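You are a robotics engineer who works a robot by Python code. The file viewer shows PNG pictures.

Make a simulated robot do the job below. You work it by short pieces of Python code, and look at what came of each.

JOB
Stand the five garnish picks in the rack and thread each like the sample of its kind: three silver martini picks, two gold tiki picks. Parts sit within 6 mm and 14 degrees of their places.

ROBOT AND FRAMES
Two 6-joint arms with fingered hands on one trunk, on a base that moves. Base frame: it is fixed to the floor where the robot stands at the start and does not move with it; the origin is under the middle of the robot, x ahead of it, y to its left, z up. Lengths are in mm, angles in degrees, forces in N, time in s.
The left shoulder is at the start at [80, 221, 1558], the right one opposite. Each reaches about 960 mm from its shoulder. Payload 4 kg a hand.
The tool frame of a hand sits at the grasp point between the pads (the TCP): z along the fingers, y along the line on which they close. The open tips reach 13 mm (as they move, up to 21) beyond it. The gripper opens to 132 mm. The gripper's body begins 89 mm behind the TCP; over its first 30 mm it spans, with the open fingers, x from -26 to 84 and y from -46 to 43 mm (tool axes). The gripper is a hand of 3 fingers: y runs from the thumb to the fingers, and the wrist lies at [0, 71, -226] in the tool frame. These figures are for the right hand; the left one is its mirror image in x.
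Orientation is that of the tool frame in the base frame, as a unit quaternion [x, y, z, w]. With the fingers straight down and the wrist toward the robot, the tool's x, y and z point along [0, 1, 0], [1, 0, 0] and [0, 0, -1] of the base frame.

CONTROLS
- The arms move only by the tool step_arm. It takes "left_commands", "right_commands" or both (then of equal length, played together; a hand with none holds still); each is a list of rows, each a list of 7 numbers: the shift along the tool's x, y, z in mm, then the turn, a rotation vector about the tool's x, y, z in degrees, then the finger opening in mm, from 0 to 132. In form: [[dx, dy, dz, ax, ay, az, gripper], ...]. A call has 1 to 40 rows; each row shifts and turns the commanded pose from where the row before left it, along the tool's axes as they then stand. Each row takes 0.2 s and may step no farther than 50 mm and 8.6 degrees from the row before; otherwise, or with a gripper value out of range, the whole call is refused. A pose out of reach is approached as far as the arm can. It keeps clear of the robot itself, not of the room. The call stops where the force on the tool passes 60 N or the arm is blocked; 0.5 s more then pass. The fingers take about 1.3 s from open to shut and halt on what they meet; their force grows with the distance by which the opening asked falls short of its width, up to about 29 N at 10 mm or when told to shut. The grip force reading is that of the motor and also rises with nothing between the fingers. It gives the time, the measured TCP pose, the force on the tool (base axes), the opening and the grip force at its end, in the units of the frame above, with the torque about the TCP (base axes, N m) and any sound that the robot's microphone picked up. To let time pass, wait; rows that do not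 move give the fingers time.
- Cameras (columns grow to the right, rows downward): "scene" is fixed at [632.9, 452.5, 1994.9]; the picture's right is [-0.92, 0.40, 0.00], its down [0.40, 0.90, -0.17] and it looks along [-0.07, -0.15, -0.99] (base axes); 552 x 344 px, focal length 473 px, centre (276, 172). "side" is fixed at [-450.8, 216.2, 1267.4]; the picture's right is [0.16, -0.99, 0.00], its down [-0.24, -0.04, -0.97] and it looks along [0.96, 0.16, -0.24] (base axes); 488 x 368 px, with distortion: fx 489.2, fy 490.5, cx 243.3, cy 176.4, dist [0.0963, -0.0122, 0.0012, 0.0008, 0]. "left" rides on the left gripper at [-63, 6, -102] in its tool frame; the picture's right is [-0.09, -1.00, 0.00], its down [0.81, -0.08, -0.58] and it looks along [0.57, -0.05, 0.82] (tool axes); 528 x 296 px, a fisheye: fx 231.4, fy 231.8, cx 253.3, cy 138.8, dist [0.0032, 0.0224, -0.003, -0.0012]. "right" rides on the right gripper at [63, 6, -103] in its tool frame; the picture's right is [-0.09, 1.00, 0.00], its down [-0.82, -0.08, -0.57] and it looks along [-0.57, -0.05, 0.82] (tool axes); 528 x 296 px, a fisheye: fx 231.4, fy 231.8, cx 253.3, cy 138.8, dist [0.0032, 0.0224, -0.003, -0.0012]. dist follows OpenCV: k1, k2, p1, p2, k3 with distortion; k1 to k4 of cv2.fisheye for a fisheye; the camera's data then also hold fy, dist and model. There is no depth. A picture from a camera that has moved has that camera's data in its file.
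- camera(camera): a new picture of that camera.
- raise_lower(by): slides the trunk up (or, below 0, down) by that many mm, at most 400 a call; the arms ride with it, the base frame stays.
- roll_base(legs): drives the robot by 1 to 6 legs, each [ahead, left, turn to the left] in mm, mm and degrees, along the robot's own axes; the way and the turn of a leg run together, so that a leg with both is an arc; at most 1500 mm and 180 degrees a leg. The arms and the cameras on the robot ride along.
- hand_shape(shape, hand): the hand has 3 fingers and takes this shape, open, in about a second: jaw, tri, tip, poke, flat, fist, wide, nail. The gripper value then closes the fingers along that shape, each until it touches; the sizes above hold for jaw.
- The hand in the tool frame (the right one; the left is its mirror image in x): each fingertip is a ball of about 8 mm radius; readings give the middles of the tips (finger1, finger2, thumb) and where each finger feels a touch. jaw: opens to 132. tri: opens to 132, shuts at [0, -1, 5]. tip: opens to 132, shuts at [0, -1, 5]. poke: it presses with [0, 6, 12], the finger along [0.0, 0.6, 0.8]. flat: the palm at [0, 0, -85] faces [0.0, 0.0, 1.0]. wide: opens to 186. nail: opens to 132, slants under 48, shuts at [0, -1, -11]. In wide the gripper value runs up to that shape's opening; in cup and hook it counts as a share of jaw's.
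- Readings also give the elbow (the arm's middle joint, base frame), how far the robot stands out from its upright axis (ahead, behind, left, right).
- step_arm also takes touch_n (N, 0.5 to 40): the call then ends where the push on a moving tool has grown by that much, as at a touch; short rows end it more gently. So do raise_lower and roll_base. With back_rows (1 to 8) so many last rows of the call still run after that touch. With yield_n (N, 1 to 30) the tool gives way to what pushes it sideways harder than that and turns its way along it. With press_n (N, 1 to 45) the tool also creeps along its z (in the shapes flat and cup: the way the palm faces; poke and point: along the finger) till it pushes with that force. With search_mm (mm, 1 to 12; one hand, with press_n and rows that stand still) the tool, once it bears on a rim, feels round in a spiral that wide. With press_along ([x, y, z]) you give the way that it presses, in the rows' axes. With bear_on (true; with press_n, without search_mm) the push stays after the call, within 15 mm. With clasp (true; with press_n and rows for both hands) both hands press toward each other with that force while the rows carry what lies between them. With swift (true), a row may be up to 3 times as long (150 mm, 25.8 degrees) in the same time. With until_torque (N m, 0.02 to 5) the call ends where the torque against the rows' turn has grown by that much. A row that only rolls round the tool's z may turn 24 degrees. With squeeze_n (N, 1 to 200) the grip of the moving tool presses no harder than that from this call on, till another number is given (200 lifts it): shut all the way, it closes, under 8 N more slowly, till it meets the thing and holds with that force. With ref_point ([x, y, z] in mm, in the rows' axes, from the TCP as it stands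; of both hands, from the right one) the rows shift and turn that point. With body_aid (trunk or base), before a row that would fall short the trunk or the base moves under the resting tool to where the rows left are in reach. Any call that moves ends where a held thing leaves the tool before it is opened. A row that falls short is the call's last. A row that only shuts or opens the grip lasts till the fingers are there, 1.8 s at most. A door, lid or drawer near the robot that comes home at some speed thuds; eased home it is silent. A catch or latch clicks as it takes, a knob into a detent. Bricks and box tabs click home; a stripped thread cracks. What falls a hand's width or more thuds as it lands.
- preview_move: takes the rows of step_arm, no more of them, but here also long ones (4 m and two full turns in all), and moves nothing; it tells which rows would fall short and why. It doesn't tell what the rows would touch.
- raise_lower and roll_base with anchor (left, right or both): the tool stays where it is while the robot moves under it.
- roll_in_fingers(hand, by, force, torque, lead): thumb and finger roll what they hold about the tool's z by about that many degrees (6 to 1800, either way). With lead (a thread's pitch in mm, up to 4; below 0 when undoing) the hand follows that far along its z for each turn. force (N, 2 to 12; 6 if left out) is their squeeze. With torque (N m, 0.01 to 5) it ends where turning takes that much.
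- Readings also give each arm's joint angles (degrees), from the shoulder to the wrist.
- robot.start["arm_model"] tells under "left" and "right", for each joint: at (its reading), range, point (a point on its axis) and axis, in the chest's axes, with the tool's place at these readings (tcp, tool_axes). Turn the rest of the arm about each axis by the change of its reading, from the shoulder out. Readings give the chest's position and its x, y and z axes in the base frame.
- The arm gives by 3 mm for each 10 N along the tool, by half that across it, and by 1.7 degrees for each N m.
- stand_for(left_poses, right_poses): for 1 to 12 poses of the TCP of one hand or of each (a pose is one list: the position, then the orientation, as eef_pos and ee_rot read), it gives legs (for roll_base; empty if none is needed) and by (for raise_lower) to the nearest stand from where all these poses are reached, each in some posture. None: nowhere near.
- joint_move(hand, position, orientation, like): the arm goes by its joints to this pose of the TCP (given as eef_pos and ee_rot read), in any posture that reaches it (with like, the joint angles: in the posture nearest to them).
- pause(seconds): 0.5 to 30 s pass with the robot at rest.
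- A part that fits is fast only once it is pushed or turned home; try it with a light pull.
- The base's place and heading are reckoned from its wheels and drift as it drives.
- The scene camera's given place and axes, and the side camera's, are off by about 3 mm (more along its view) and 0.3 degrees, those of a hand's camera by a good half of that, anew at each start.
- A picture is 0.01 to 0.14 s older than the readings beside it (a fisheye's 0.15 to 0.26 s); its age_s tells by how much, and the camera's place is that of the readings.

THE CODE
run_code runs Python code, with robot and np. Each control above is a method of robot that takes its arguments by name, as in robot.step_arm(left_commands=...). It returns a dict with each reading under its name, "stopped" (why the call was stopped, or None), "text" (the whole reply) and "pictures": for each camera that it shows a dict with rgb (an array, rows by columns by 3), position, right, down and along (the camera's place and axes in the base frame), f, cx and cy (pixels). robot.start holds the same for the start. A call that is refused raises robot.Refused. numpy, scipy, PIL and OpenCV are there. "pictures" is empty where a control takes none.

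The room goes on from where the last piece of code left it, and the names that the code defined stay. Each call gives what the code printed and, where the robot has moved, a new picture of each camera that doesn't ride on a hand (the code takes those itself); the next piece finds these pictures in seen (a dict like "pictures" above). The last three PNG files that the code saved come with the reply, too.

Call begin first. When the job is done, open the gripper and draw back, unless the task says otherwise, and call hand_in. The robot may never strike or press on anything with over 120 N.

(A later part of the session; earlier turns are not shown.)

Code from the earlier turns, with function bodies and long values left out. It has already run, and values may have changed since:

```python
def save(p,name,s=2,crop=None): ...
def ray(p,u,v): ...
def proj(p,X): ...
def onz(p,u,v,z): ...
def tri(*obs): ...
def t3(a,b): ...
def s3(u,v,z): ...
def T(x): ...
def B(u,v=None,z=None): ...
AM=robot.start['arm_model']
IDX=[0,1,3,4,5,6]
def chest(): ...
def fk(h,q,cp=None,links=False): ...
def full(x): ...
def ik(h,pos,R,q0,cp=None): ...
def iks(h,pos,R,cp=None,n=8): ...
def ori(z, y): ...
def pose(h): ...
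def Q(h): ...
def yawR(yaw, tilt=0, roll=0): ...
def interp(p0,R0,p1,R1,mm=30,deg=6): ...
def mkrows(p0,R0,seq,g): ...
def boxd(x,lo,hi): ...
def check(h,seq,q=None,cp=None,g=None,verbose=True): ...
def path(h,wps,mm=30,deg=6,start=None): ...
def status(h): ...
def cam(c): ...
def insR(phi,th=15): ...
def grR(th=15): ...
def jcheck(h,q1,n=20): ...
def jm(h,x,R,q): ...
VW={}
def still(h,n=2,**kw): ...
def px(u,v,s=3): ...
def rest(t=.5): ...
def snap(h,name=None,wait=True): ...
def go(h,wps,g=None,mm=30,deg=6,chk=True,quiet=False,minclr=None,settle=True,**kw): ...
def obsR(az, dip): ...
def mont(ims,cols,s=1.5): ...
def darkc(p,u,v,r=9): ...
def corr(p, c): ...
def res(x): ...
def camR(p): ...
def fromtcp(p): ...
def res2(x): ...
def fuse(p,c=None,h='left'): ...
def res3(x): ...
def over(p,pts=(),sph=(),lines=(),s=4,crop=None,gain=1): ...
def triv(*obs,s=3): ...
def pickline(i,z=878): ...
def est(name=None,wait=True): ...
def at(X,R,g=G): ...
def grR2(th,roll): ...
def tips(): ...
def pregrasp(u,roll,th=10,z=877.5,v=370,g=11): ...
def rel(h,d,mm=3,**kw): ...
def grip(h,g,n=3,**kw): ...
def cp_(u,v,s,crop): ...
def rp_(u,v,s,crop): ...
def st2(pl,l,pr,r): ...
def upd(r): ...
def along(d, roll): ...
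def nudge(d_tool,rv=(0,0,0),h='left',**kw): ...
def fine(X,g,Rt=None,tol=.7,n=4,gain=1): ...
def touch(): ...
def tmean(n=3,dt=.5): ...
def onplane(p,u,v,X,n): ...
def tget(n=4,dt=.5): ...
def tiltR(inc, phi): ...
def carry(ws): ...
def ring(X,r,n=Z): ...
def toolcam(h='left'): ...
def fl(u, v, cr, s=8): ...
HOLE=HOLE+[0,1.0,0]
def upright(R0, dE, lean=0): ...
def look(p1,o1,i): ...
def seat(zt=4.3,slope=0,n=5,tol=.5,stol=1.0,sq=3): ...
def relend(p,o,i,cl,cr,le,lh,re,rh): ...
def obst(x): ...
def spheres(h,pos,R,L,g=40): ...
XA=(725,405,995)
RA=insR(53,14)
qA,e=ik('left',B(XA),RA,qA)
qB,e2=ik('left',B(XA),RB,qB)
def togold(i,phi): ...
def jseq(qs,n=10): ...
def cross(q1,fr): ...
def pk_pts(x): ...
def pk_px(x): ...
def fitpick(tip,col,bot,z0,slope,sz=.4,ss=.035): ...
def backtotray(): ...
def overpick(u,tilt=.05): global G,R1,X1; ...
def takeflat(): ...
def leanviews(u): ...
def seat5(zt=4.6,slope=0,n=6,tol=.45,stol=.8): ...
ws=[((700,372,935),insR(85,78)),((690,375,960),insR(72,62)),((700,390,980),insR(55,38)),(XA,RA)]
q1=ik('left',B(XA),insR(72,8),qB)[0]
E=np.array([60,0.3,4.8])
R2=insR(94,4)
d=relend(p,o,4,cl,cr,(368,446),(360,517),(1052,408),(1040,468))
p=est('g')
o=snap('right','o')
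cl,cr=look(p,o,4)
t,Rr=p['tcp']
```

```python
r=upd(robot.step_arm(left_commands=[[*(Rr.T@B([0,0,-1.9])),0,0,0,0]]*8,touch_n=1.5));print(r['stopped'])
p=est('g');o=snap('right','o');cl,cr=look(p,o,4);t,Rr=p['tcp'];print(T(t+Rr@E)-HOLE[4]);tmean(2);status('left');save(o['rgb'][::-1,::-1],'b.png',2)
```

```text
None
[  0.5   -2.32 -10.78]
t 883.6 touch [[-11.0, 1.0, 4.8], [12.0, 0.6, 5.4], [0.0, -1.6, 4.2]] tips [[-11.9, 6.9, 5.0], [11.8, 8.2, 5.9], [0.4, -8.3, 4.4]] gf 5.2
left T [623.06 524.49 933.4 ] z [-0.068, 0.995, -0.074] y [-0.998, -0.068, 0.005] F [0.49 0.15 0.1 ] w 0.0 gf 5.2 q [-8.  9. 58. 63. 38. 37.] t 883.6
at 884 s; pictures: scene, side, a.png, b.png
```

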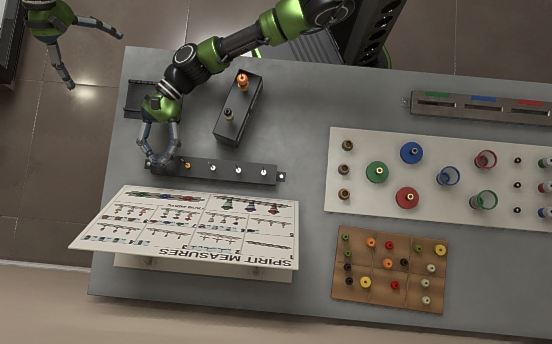

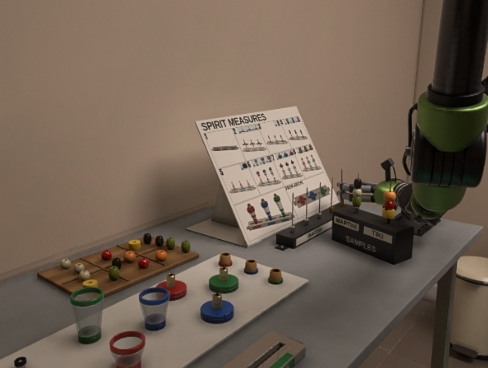

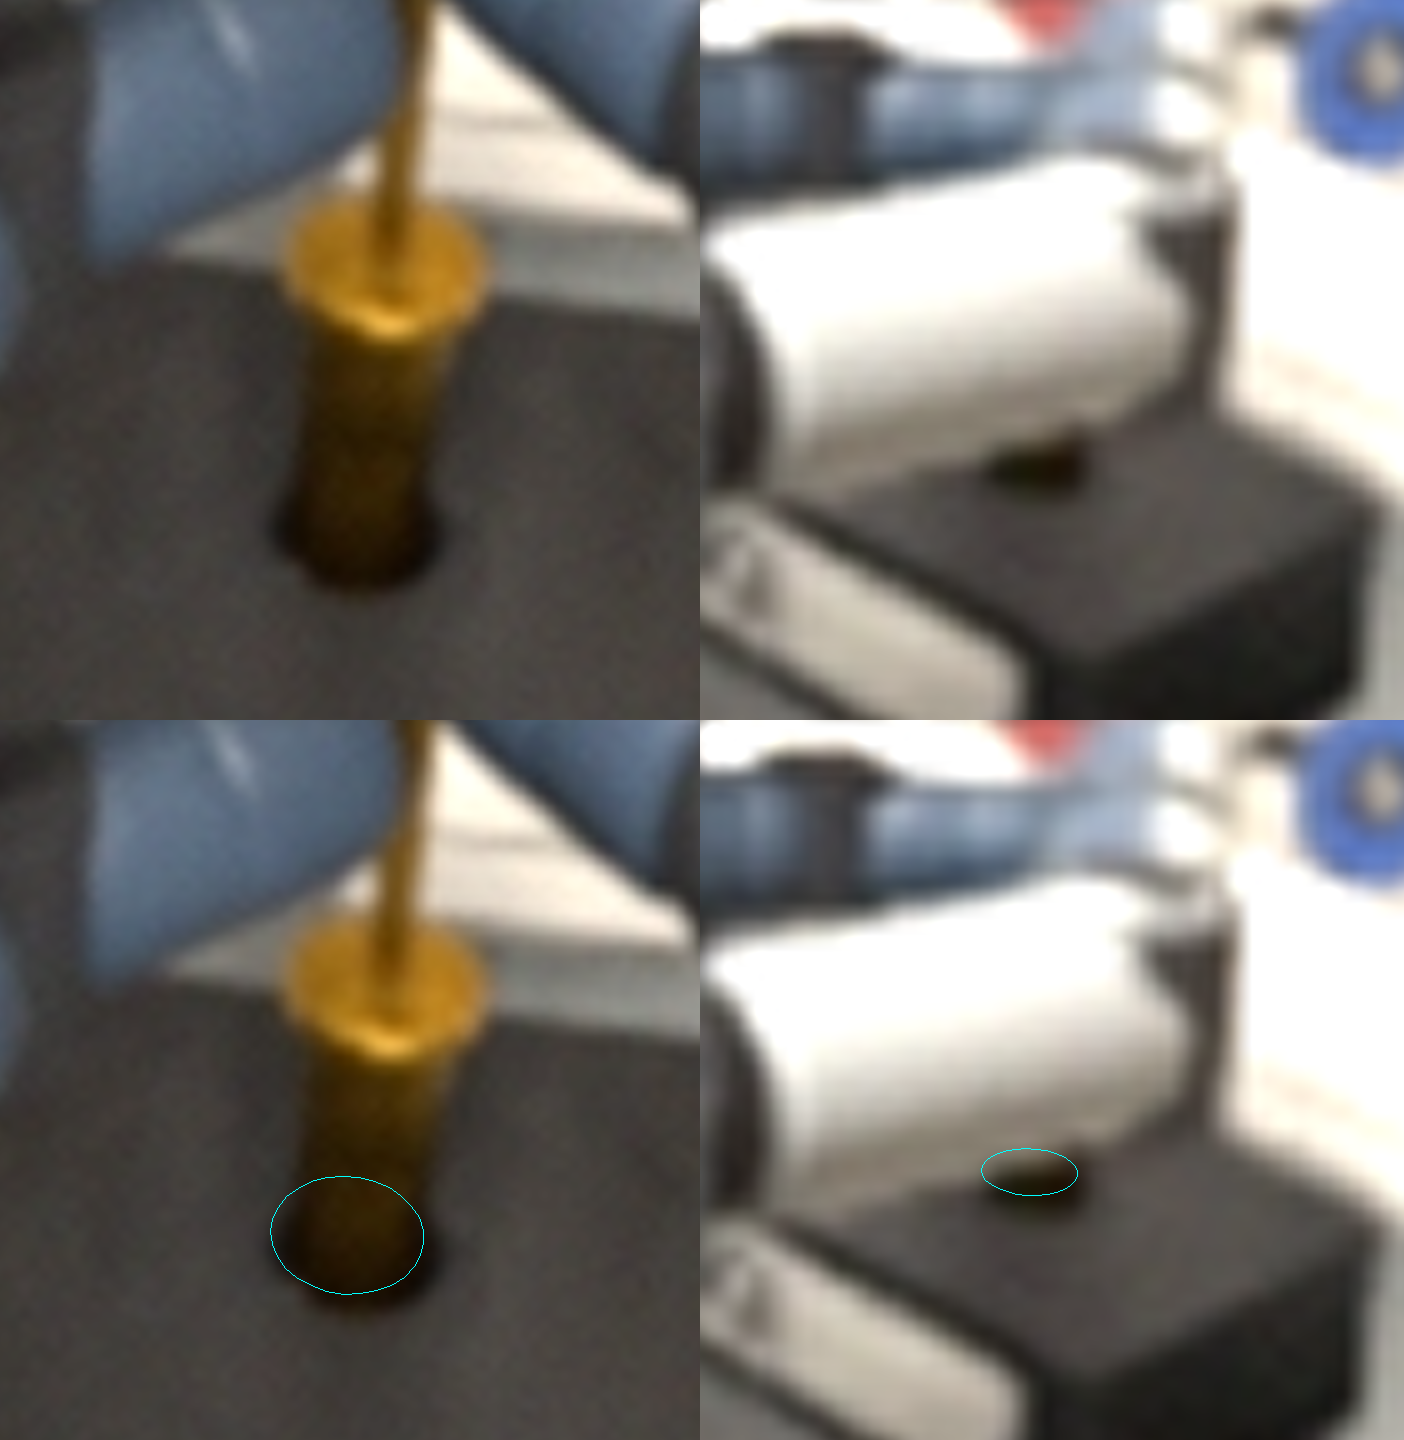

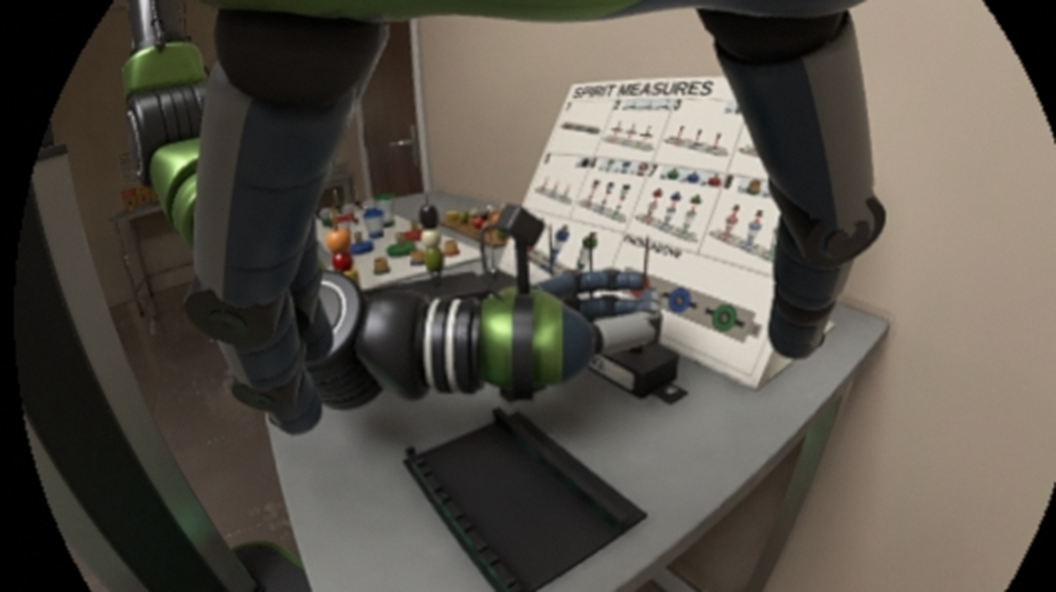

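```python
grip('left',6,3);rest();grip('left',24,3)
p=est('g')
r=upd(robot.step_arm(left_commands=[[-4,0,-5,0,0,0,24]]*3+[[-12,0,-3,0,0,0,24]]*4));print(r['stopped']);rest()
FILLED=[0,1,2,3,4]
p3=est('g3');o=snap('right','o')
save(np.hstack([over(p,s=4,crop=(170,0,340,230),gain=1.6),over(o,s=8,crop=(160,75,275,190),gain=1.6)[::-1,::-1]]),'a.png',1)
save(p3,'b.png',3);status('left')
```

```text
None
left T [622.46 503.25 994.7 ] z [-0.069, 0.995, -0.071] y [-0.998, -0.069, 0.005] F [-0.1   0.18  0.  ] w 23.6 gf 0.1 q [-12.   3.  76.  81.  37.  16.] t 890.4
at 890 s; pictures: scene, side, a.png, b.png
```

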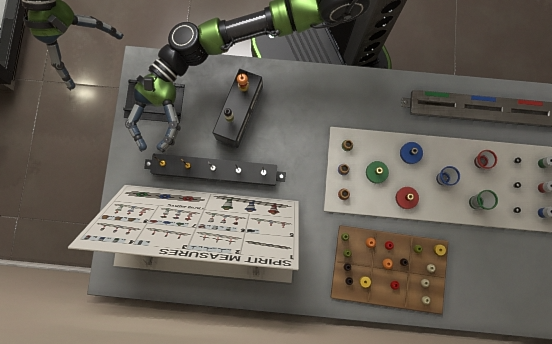

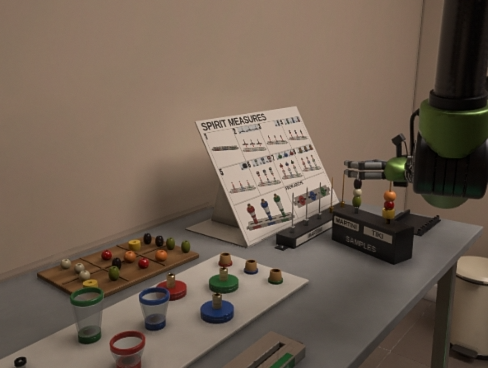

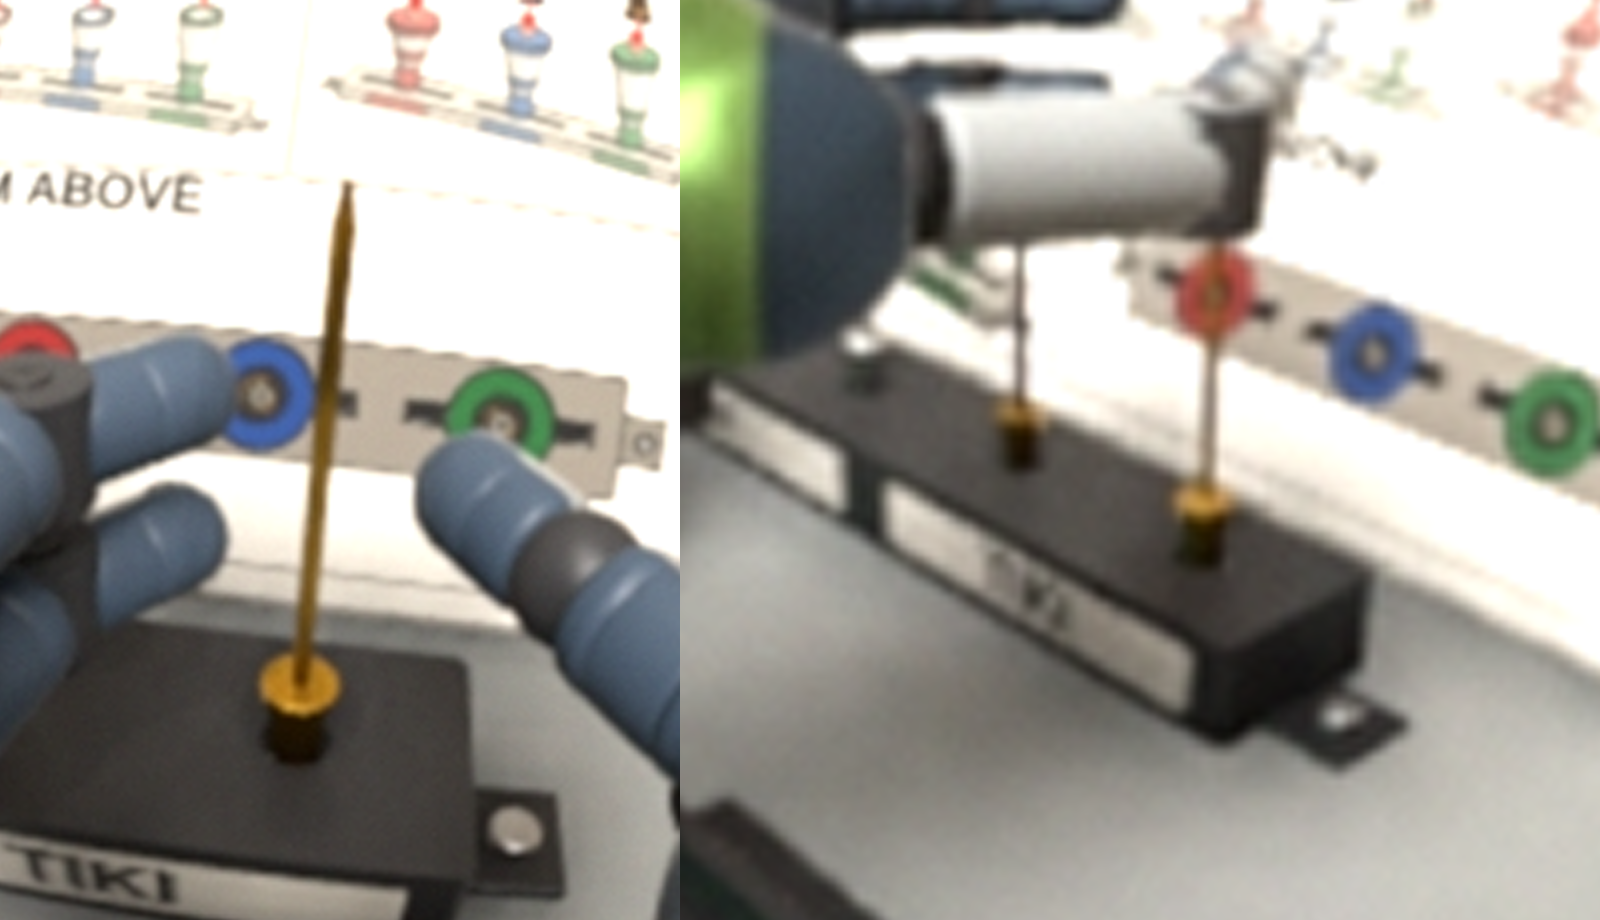

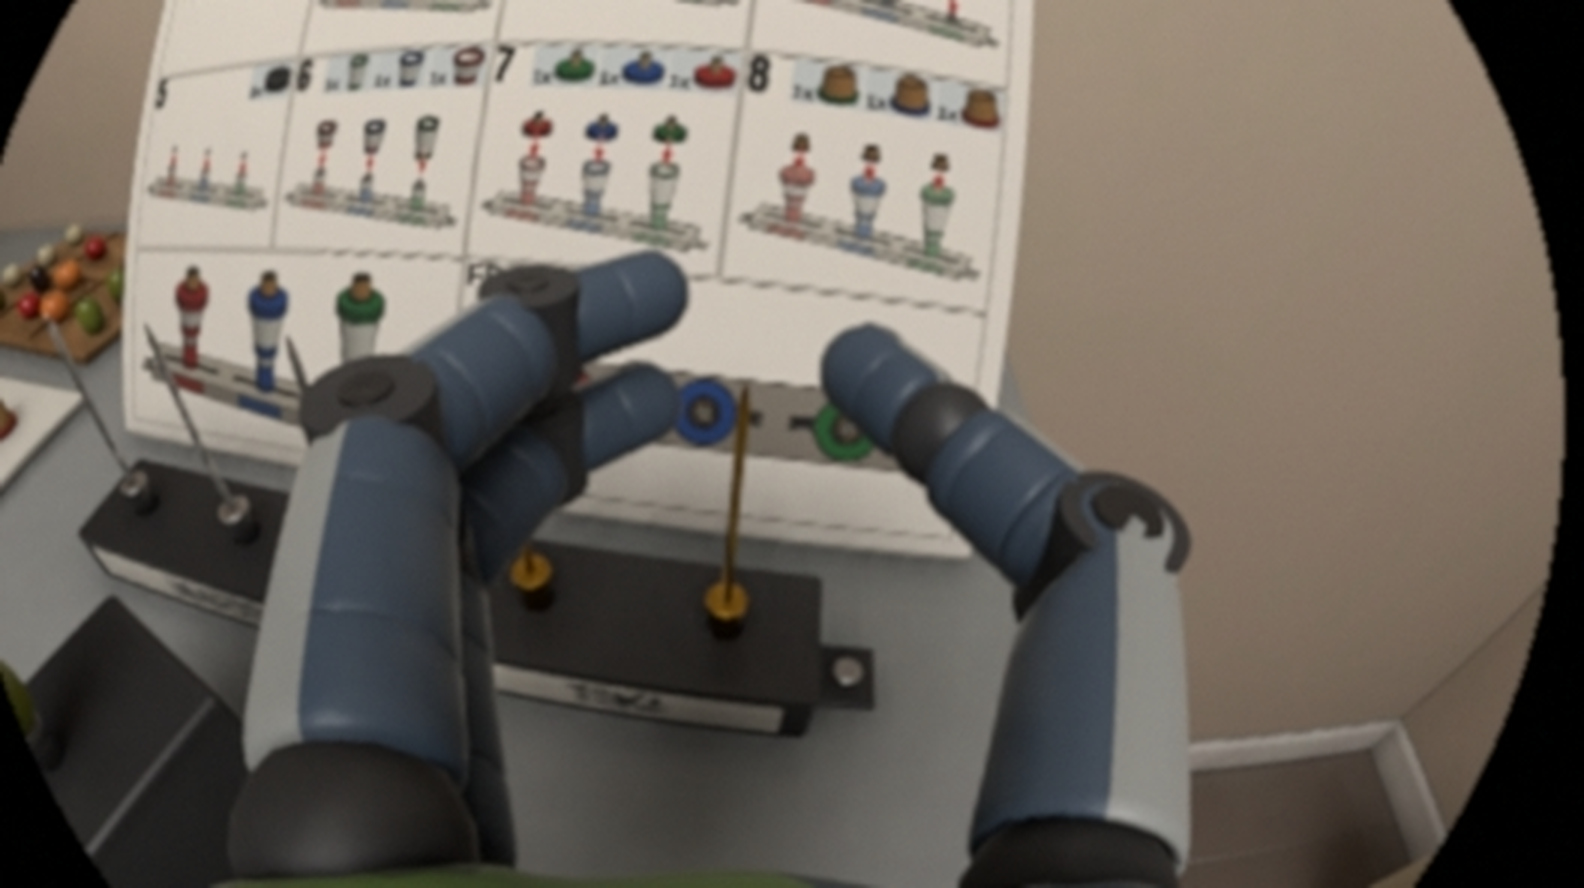

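```python
print(np.array(AM['left']['range'])[IDX])
FR={'g1':(178,654),'g2':(171,691),'g3':(8,667),'k1':(168,722),'k2':(163,754),'k3':(39,700),'w1':(-24,707),'w2':(-12,742),'w3':(-15,780),'y1':(125,752),'y2':(-43,663),'r1':(75,664),'r2':(57,753),'o1':(118,662),'o2':(77,707)}
for n,X in [('g1',(178,654,885)),('k2',(163,754,885)),('w3',(-15,780,885)),('w3up',(-15,780,960)),('h1',(382,527,910)),('h5',(622,527,910)),('h5up',(622,527,1020))]:
    for yaw in(-120,-90,-45,0):
        s=iks('left',B(X),yawR(yaw),n=8)
        print(n,yaw,[q[IDX].round(0).astype(int).tolist() for q in s])
```

```text
[[-107.  107.]
 [ -66.  124.]
 [   2.  147.]
 [-164.  164.]
 [-115.  115.]
 [-172.  172.]]
g1 -120 [[68, 9, 85, -154, 63, -42], [68, 9, 85, 26, -63, 138]]
g1 -90 []
g1 -45 [[57, 11, 83, 149, 69, 54], [57, 11, 83, -31, -69, -126]]
g1 0 [[55, 19, 71, -40, -95, -86], [55, 19, 71, 140, 95, 94]]
k2 -120 [[68, 27, 60, -152, 56, -46], [68, 27, 60, 28, -56, 134]]
k2 -90 []
k2 -45 [[59, 28, 57, 147, 61, 57], [59, 28, 57, -33, -61, -123]]
k2 0 [[57, 42, 34, -40, -82, -78], [57, 42, 34, 140, 82, 102]]
w3 -120 [[85, 50, 18, -138, 50, -76], [85, 50, 18, 42, -50, 104]]
w3 -90 [[82, 39, 39, -160, 42, -31], [82, 39, 39, 20, -42, 149]]
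w3 -45 [[77, 41, 36, -27, -44, -136], [77, 41, 36, 153, 44, 44]]
w3 0 []
w3up -120 [[85, 41, 49, -146, 67, -61], [85, 41, 49, 34, -67, 119]]
w3up -90 [[82, 36, 58, -164, 56, -25], [82, 36, 58, 16, -56, 155]]
w3up -45 [[77, 37, 56, -22, -59, -145], [77, 37, 56, 158, 59, 35]]
w3up 0 [[74, 49, 34, -40, -77, -95], [74, 49, 34, 140, 77, 85]]
h1 -120 []
h1 -90 [[29, -4, 105, 158, 67, 34], [29, -4, 105, -22, -67, -146]]
h1 -45 [[25, 3, 97, -39, -92, -103], [25, 3, 97, 141, 92, 77]]
h1 0 []
h5 -120 [[10, 19, 76, 164, 58, 25], [10, 19, 76, -16, -58, -155]]
h5 -90 [[6, 23, 71, -34, -71, -120], [6, 23, 71, 146, 71, 60]]
h5 -45 [[5, 33, 54, -39, -95, -80], [5, 33, 54, 141, 95, 100]]
h5 0 [[8, 47, 29, -24, -108, -38], [8, 47, 29, 156, 108, 142]]
h5up -120 [[10, 21, 92, -14, -75, -159]]
h5up -90 [[6, 25, 86, -32, -86, -130], [6, 25, 86, 148, 86, 50]]
h5up -45 [[5, 33, 72, -42, -109, -92], [5, 33, 72, 138, 109, 88]]
h5up 0 []
at 890 s; pictures: none, as the robot has not moved
```

```python
go('right',[((860,240,1020),obsR(135,55))],minclr=10)
backtotray()
ws=[((690,430,1080),insR(50,38)),((560,400,1120),insR(20,60)),((450,400,1120),yawR(60)),((420,420,1100),yawR(0)),((400,450,1080),yawR(-60))]
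check('left',path('left',ws))
```

```text
right T [ 858.67  240.29 1016.7 ] z [-0.412, 0.398, -0.819] y [-0.702, -0.712, 0.008] F [0.71 0.16 1.1 ] w 132.0 gf 0.1 q [  -5.   35.   61. -141.   62.   -6.] t 892.6
left T [726.87 404.42 995.5 ] z [0.302, 0.943, -0.138] y [-0.952, 0.305, 0.002] F [0.18 0.1  0.6 ] w 23.6 gf 0.0 q [-21.   4.  78.  86.  24.  12.] t 894.8
None
left T [725.04 408.78 993.7 ] z [0.584, 0.774, -0.243] y [-0.799, 0.601, -0.004] F [0.17 0.32 0.1 ] w 23.6 gf 0.0 q [-10.  -2.  89.  46. -10.  53.] t 897.8
ikerr 172.0 {'table': 128, 'wall': 326, 'sign': 192, 'box': 117, 'smp': 49, 'mat': 235, 'picks': 103, 'tray': 106, 'rack': 133} 
 qend [  16.    2.  129.  -42. -112. -127.] min [  -7.  -19.   95.  -48. -115. -127.] max [ 21.   6. 139.  56. -20.  88.] maxstep 11.0
at 898 s; pictures: scene, side
```

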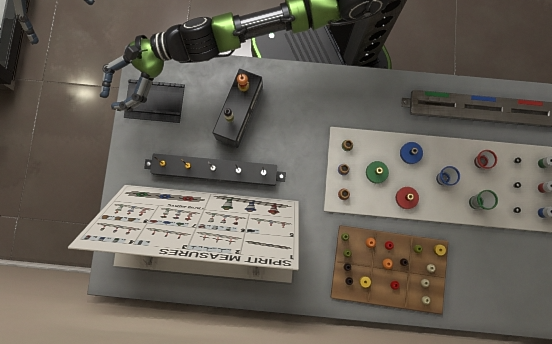

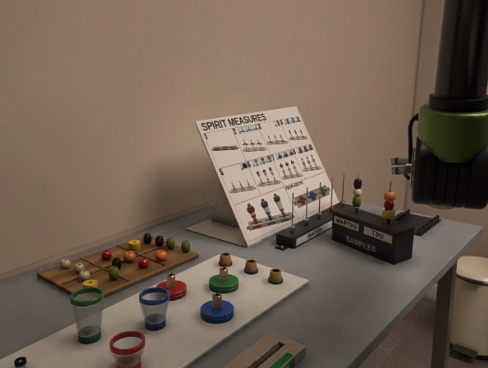

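```python
go('left',[((690,450,1090),insR(42,35))],minclr=20)
for X in [(600,470,1090),(520,500,1080),(620,500,1080)]:
    q1,e=ik('left',B(X),yawR(-95),full([10,20,90,-30,-85,-135]));print(X,q1.round(0),e);jcheck('left',q1)
```

```text
left T [ 691.41  450.41 1088.2 ] z [0.612, 0.546, -0.573] y [-0.665, 0.747, 0.002] F [1.   0.67 0.3 ] w 23.6 gf 0.1 q [  7.   2. 112.  40. -63.  73.] t 899.7
(600, 470, 1090) [   3.   21.    0.  105.  -31.  -98. -139.] 1.090402317862935e-11
{'table': 188, 'wall': 314, 'sign': 176, 'box': 168, 'smp': 114, 'mat': 244, 'picks': 101, 'tray': 186, 'rack': 184} [ 600.    435.9  1083.32] [ 748.01  477.24 1158.83]
(520, 500, 1080) [  12.   14.    0.  113.  -27.  -95. -146.] 3.1697528028833075e-10
{'table': 188, 'wall': 284, 'sign': 145, 'box': 140, 'smp': 74, 'mat': 240, 'picks': 85, 'tray': 184, 'rack': 176} [ 520.    448.78 1076.25] [ 714.69  500.   1165.23]
(620, 500, 1080) [   4.   24.    0.   97.  -30.  -93. -138.] 2.718078633966909e-08
{'table': 188, 'wall': 284, 'sign': 145, 'box': 171, 'smp': 109, 'mat': 244, 'picks': 85, 'tray': 179, 'rack': 173} [ 620.    448.78 1073.62] [ 757.86  500.   1153.35]
at 900 s; pictures: scene, side
```

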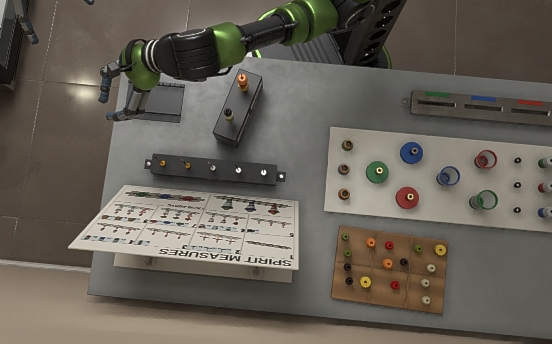

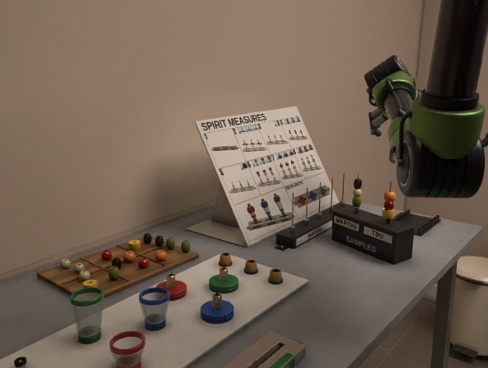

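```python
q1,e=ik('left',B((600,470,1090)),yawR(-95),full([10,20,90,-30,-85,-135]));jm('left',(600,470,1090),yawR(-95),q1)
go('left',[((500,527,1020),yawR(-90))],g=100,minclr=20);est('rk')
go('left',[((300,545,1020),yawR(-62)),((150,650,970),yawR(-45))],minclr=20);est('b1')
save(np.vstack([over(VW[n],s=3,gain=1.3) for n in('rk','b1')]),'a.png',1)
```

```text
None
left T [ 600.62  470.4  1088.8 ] z [-0.003, -0.005, -1.0] y [-0.09, -0.996, 0.005] F [ 1.02 -0.81 -1.1 ] w 23.6 gf 0.0 q [   3.   20.  106.  -31.  -98. -139.] t 904.4
left T [ 499.28  528.31 1019.4 ] z [0.005, 0.003, -1.0] y [0.004, -1.0, -0.003] F [-0.63  0.11 -0.9 ] w 101.7 gf 0.1 q [  16.   10.  107.  -27.  -87. -140.] t 906.4
left T [148.71 650.64 973.  ] z [0.002, 0.001, -1.0] y [0.705, -0.71, 0.0] F [-0.12 -0.41 -0.6 ] w 101.7 gf 0.1 q [  61.   10.   99.  -27.  -80. -137.] t 910.8
at 911 s; pictures: scene, side, a.png
```

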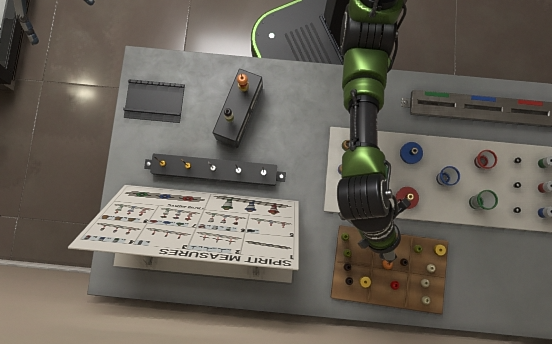

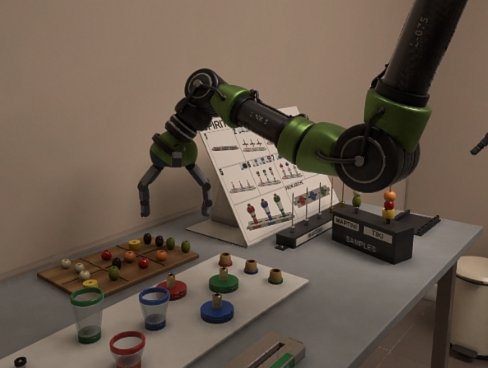

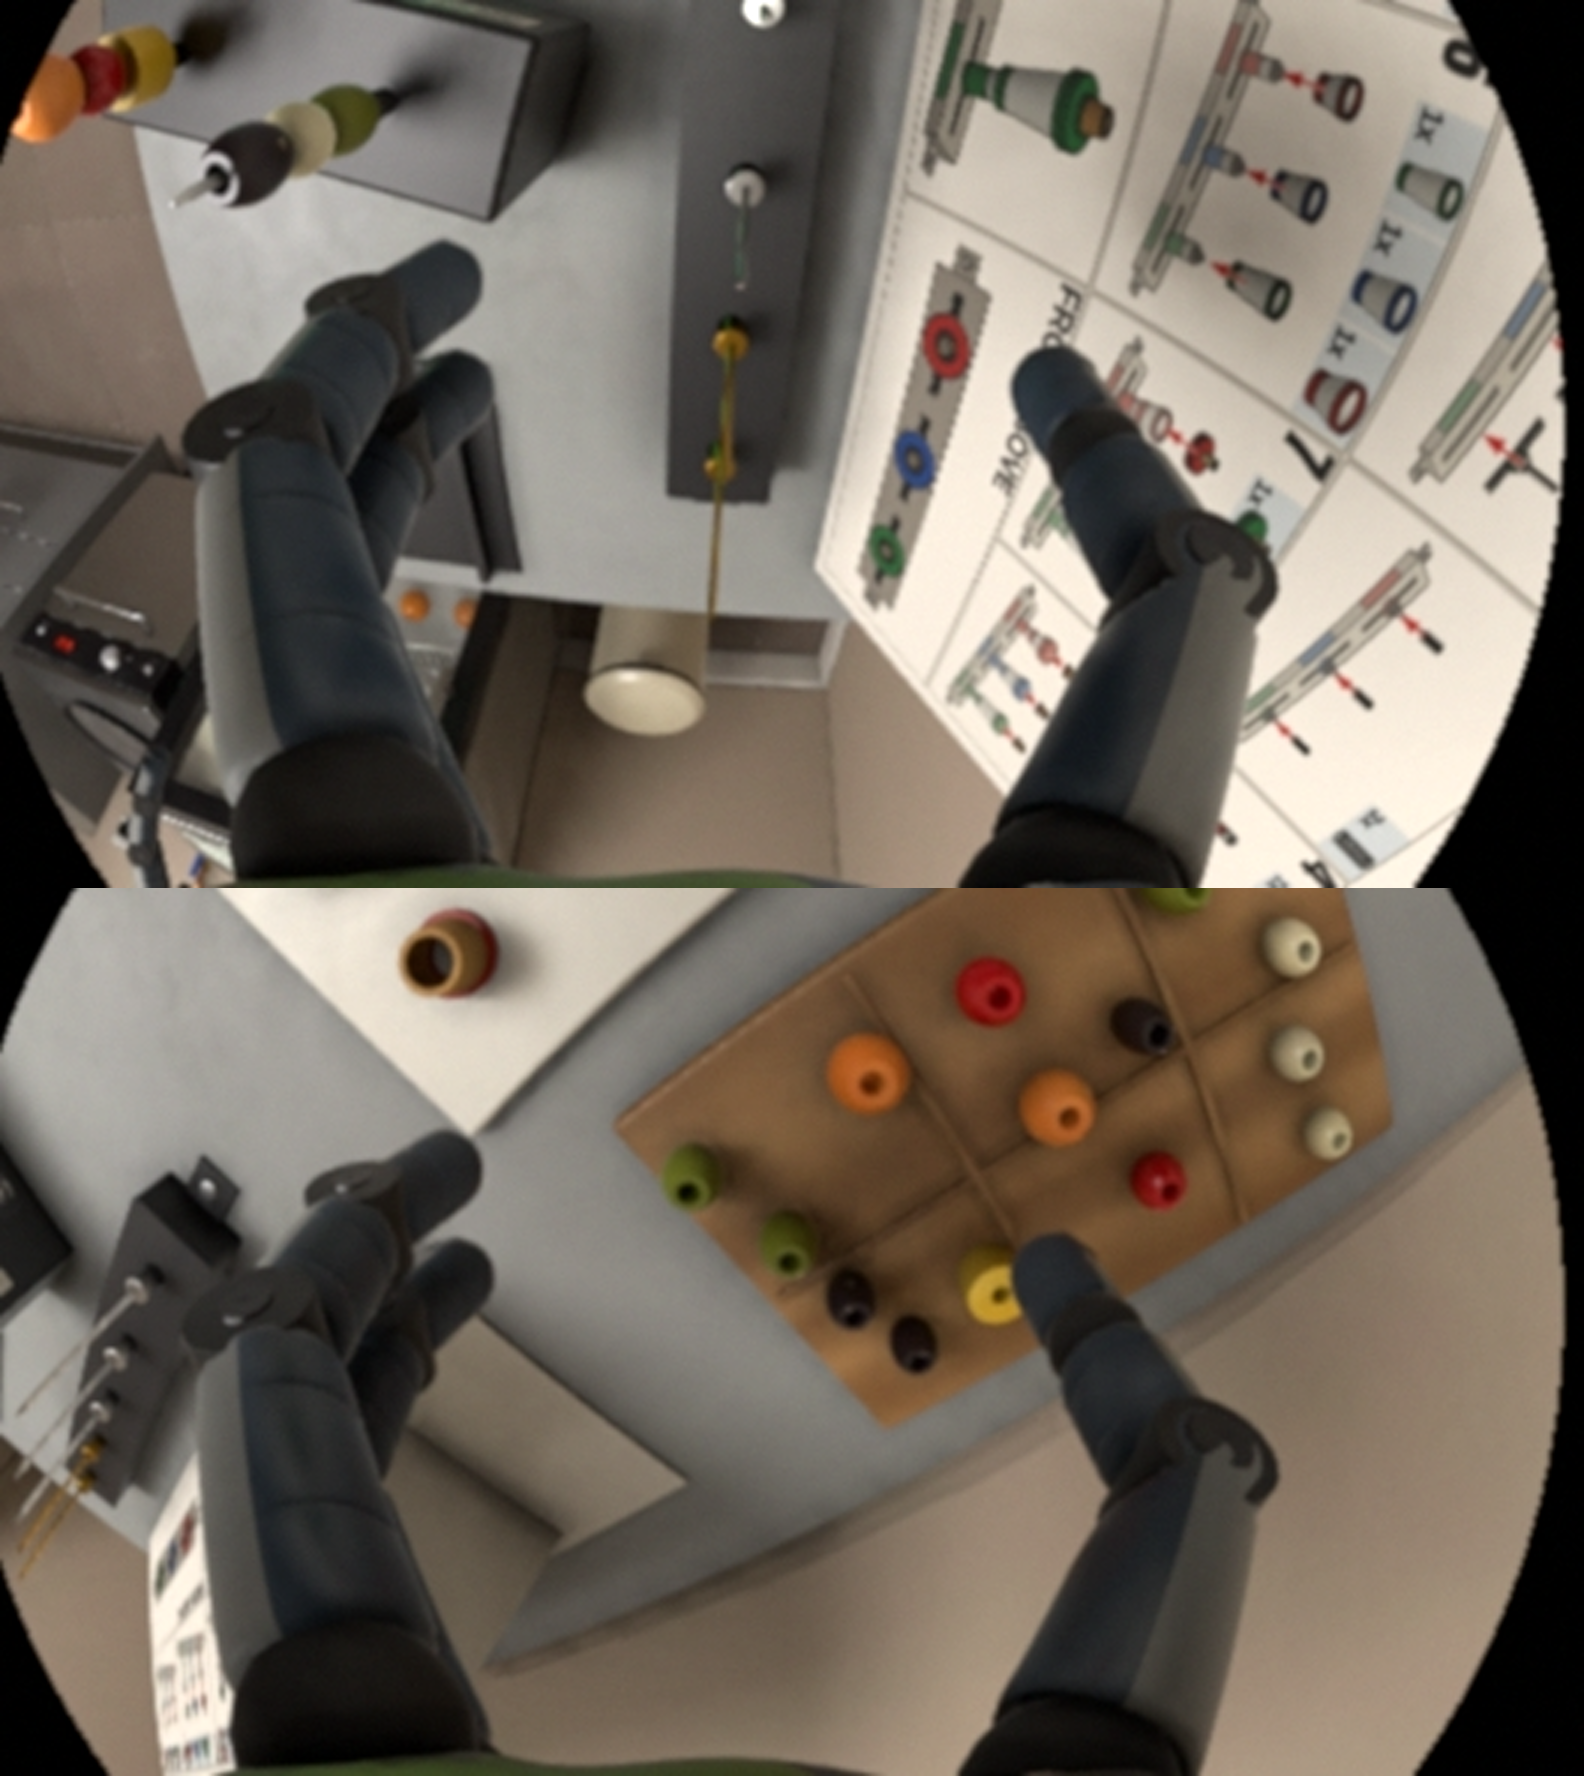

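```python
go('left',[((70,650,960),yawR(-45))],g=130,minclr=15);est('b2')
go('left',[((-20,660,985),yawR(-45))],minclr=10);est('b3')
go('left',[((40,740,960),yawR(-45))],minclr=10);est('b4')
go('left',[((160,730,950),yawR(-45))],minclr=10);est('b5')
save(np.vstack([over(VW[n],s=3,gain=1.4) for n in('b2','b3')]),'a.png',1);save(np.vstack([over(VW[n],s=3,gain=1.4) for n in('b4','b5')]),'b.png',1)
```

```text
left T [ 68.78 646.02 959.5 ] z [-0.005, -0.004, -1.0] y [0.711, -0.703, -0.001] F [-0.3   0.75 -0.3 ] w 130.9 gf 0.0 q [  71.   11.   96.  -23.  -74. -145.] t 913.5
left T [-22.14 660.67 983.5 ] z [-0.002, 0.003, -1.0] y [0.706, -0.708, -0.004] F [0.25 0.37 0.8 ] w 130.9 gf 0.1 q [  82.   17.   92.  -16.  -72. -156.] t 915.9
left T [ 38.92 738.74 960.7 ] z [0.007, -0.002, -1.0] y [0.706, -0.708, 0.006] F [-0.18 -0.1  -0.2 ] w 130.9 gf 0.0 q [  73.   26.   74.  -22.  -67. -144.] t 918.3
left T [160.61 731.48 948.7 ] z [-0.006, -0.002, -1.0] y [0.706, -0.708, -0.003] F [-0.25 -0.37 -0.3 ] w 130.9 gf 0.1 q [  60.   23.   77.  -30.  -72. -132.] t 920.9
at 921 s; pictures: scene, side, a.png, b.png
```

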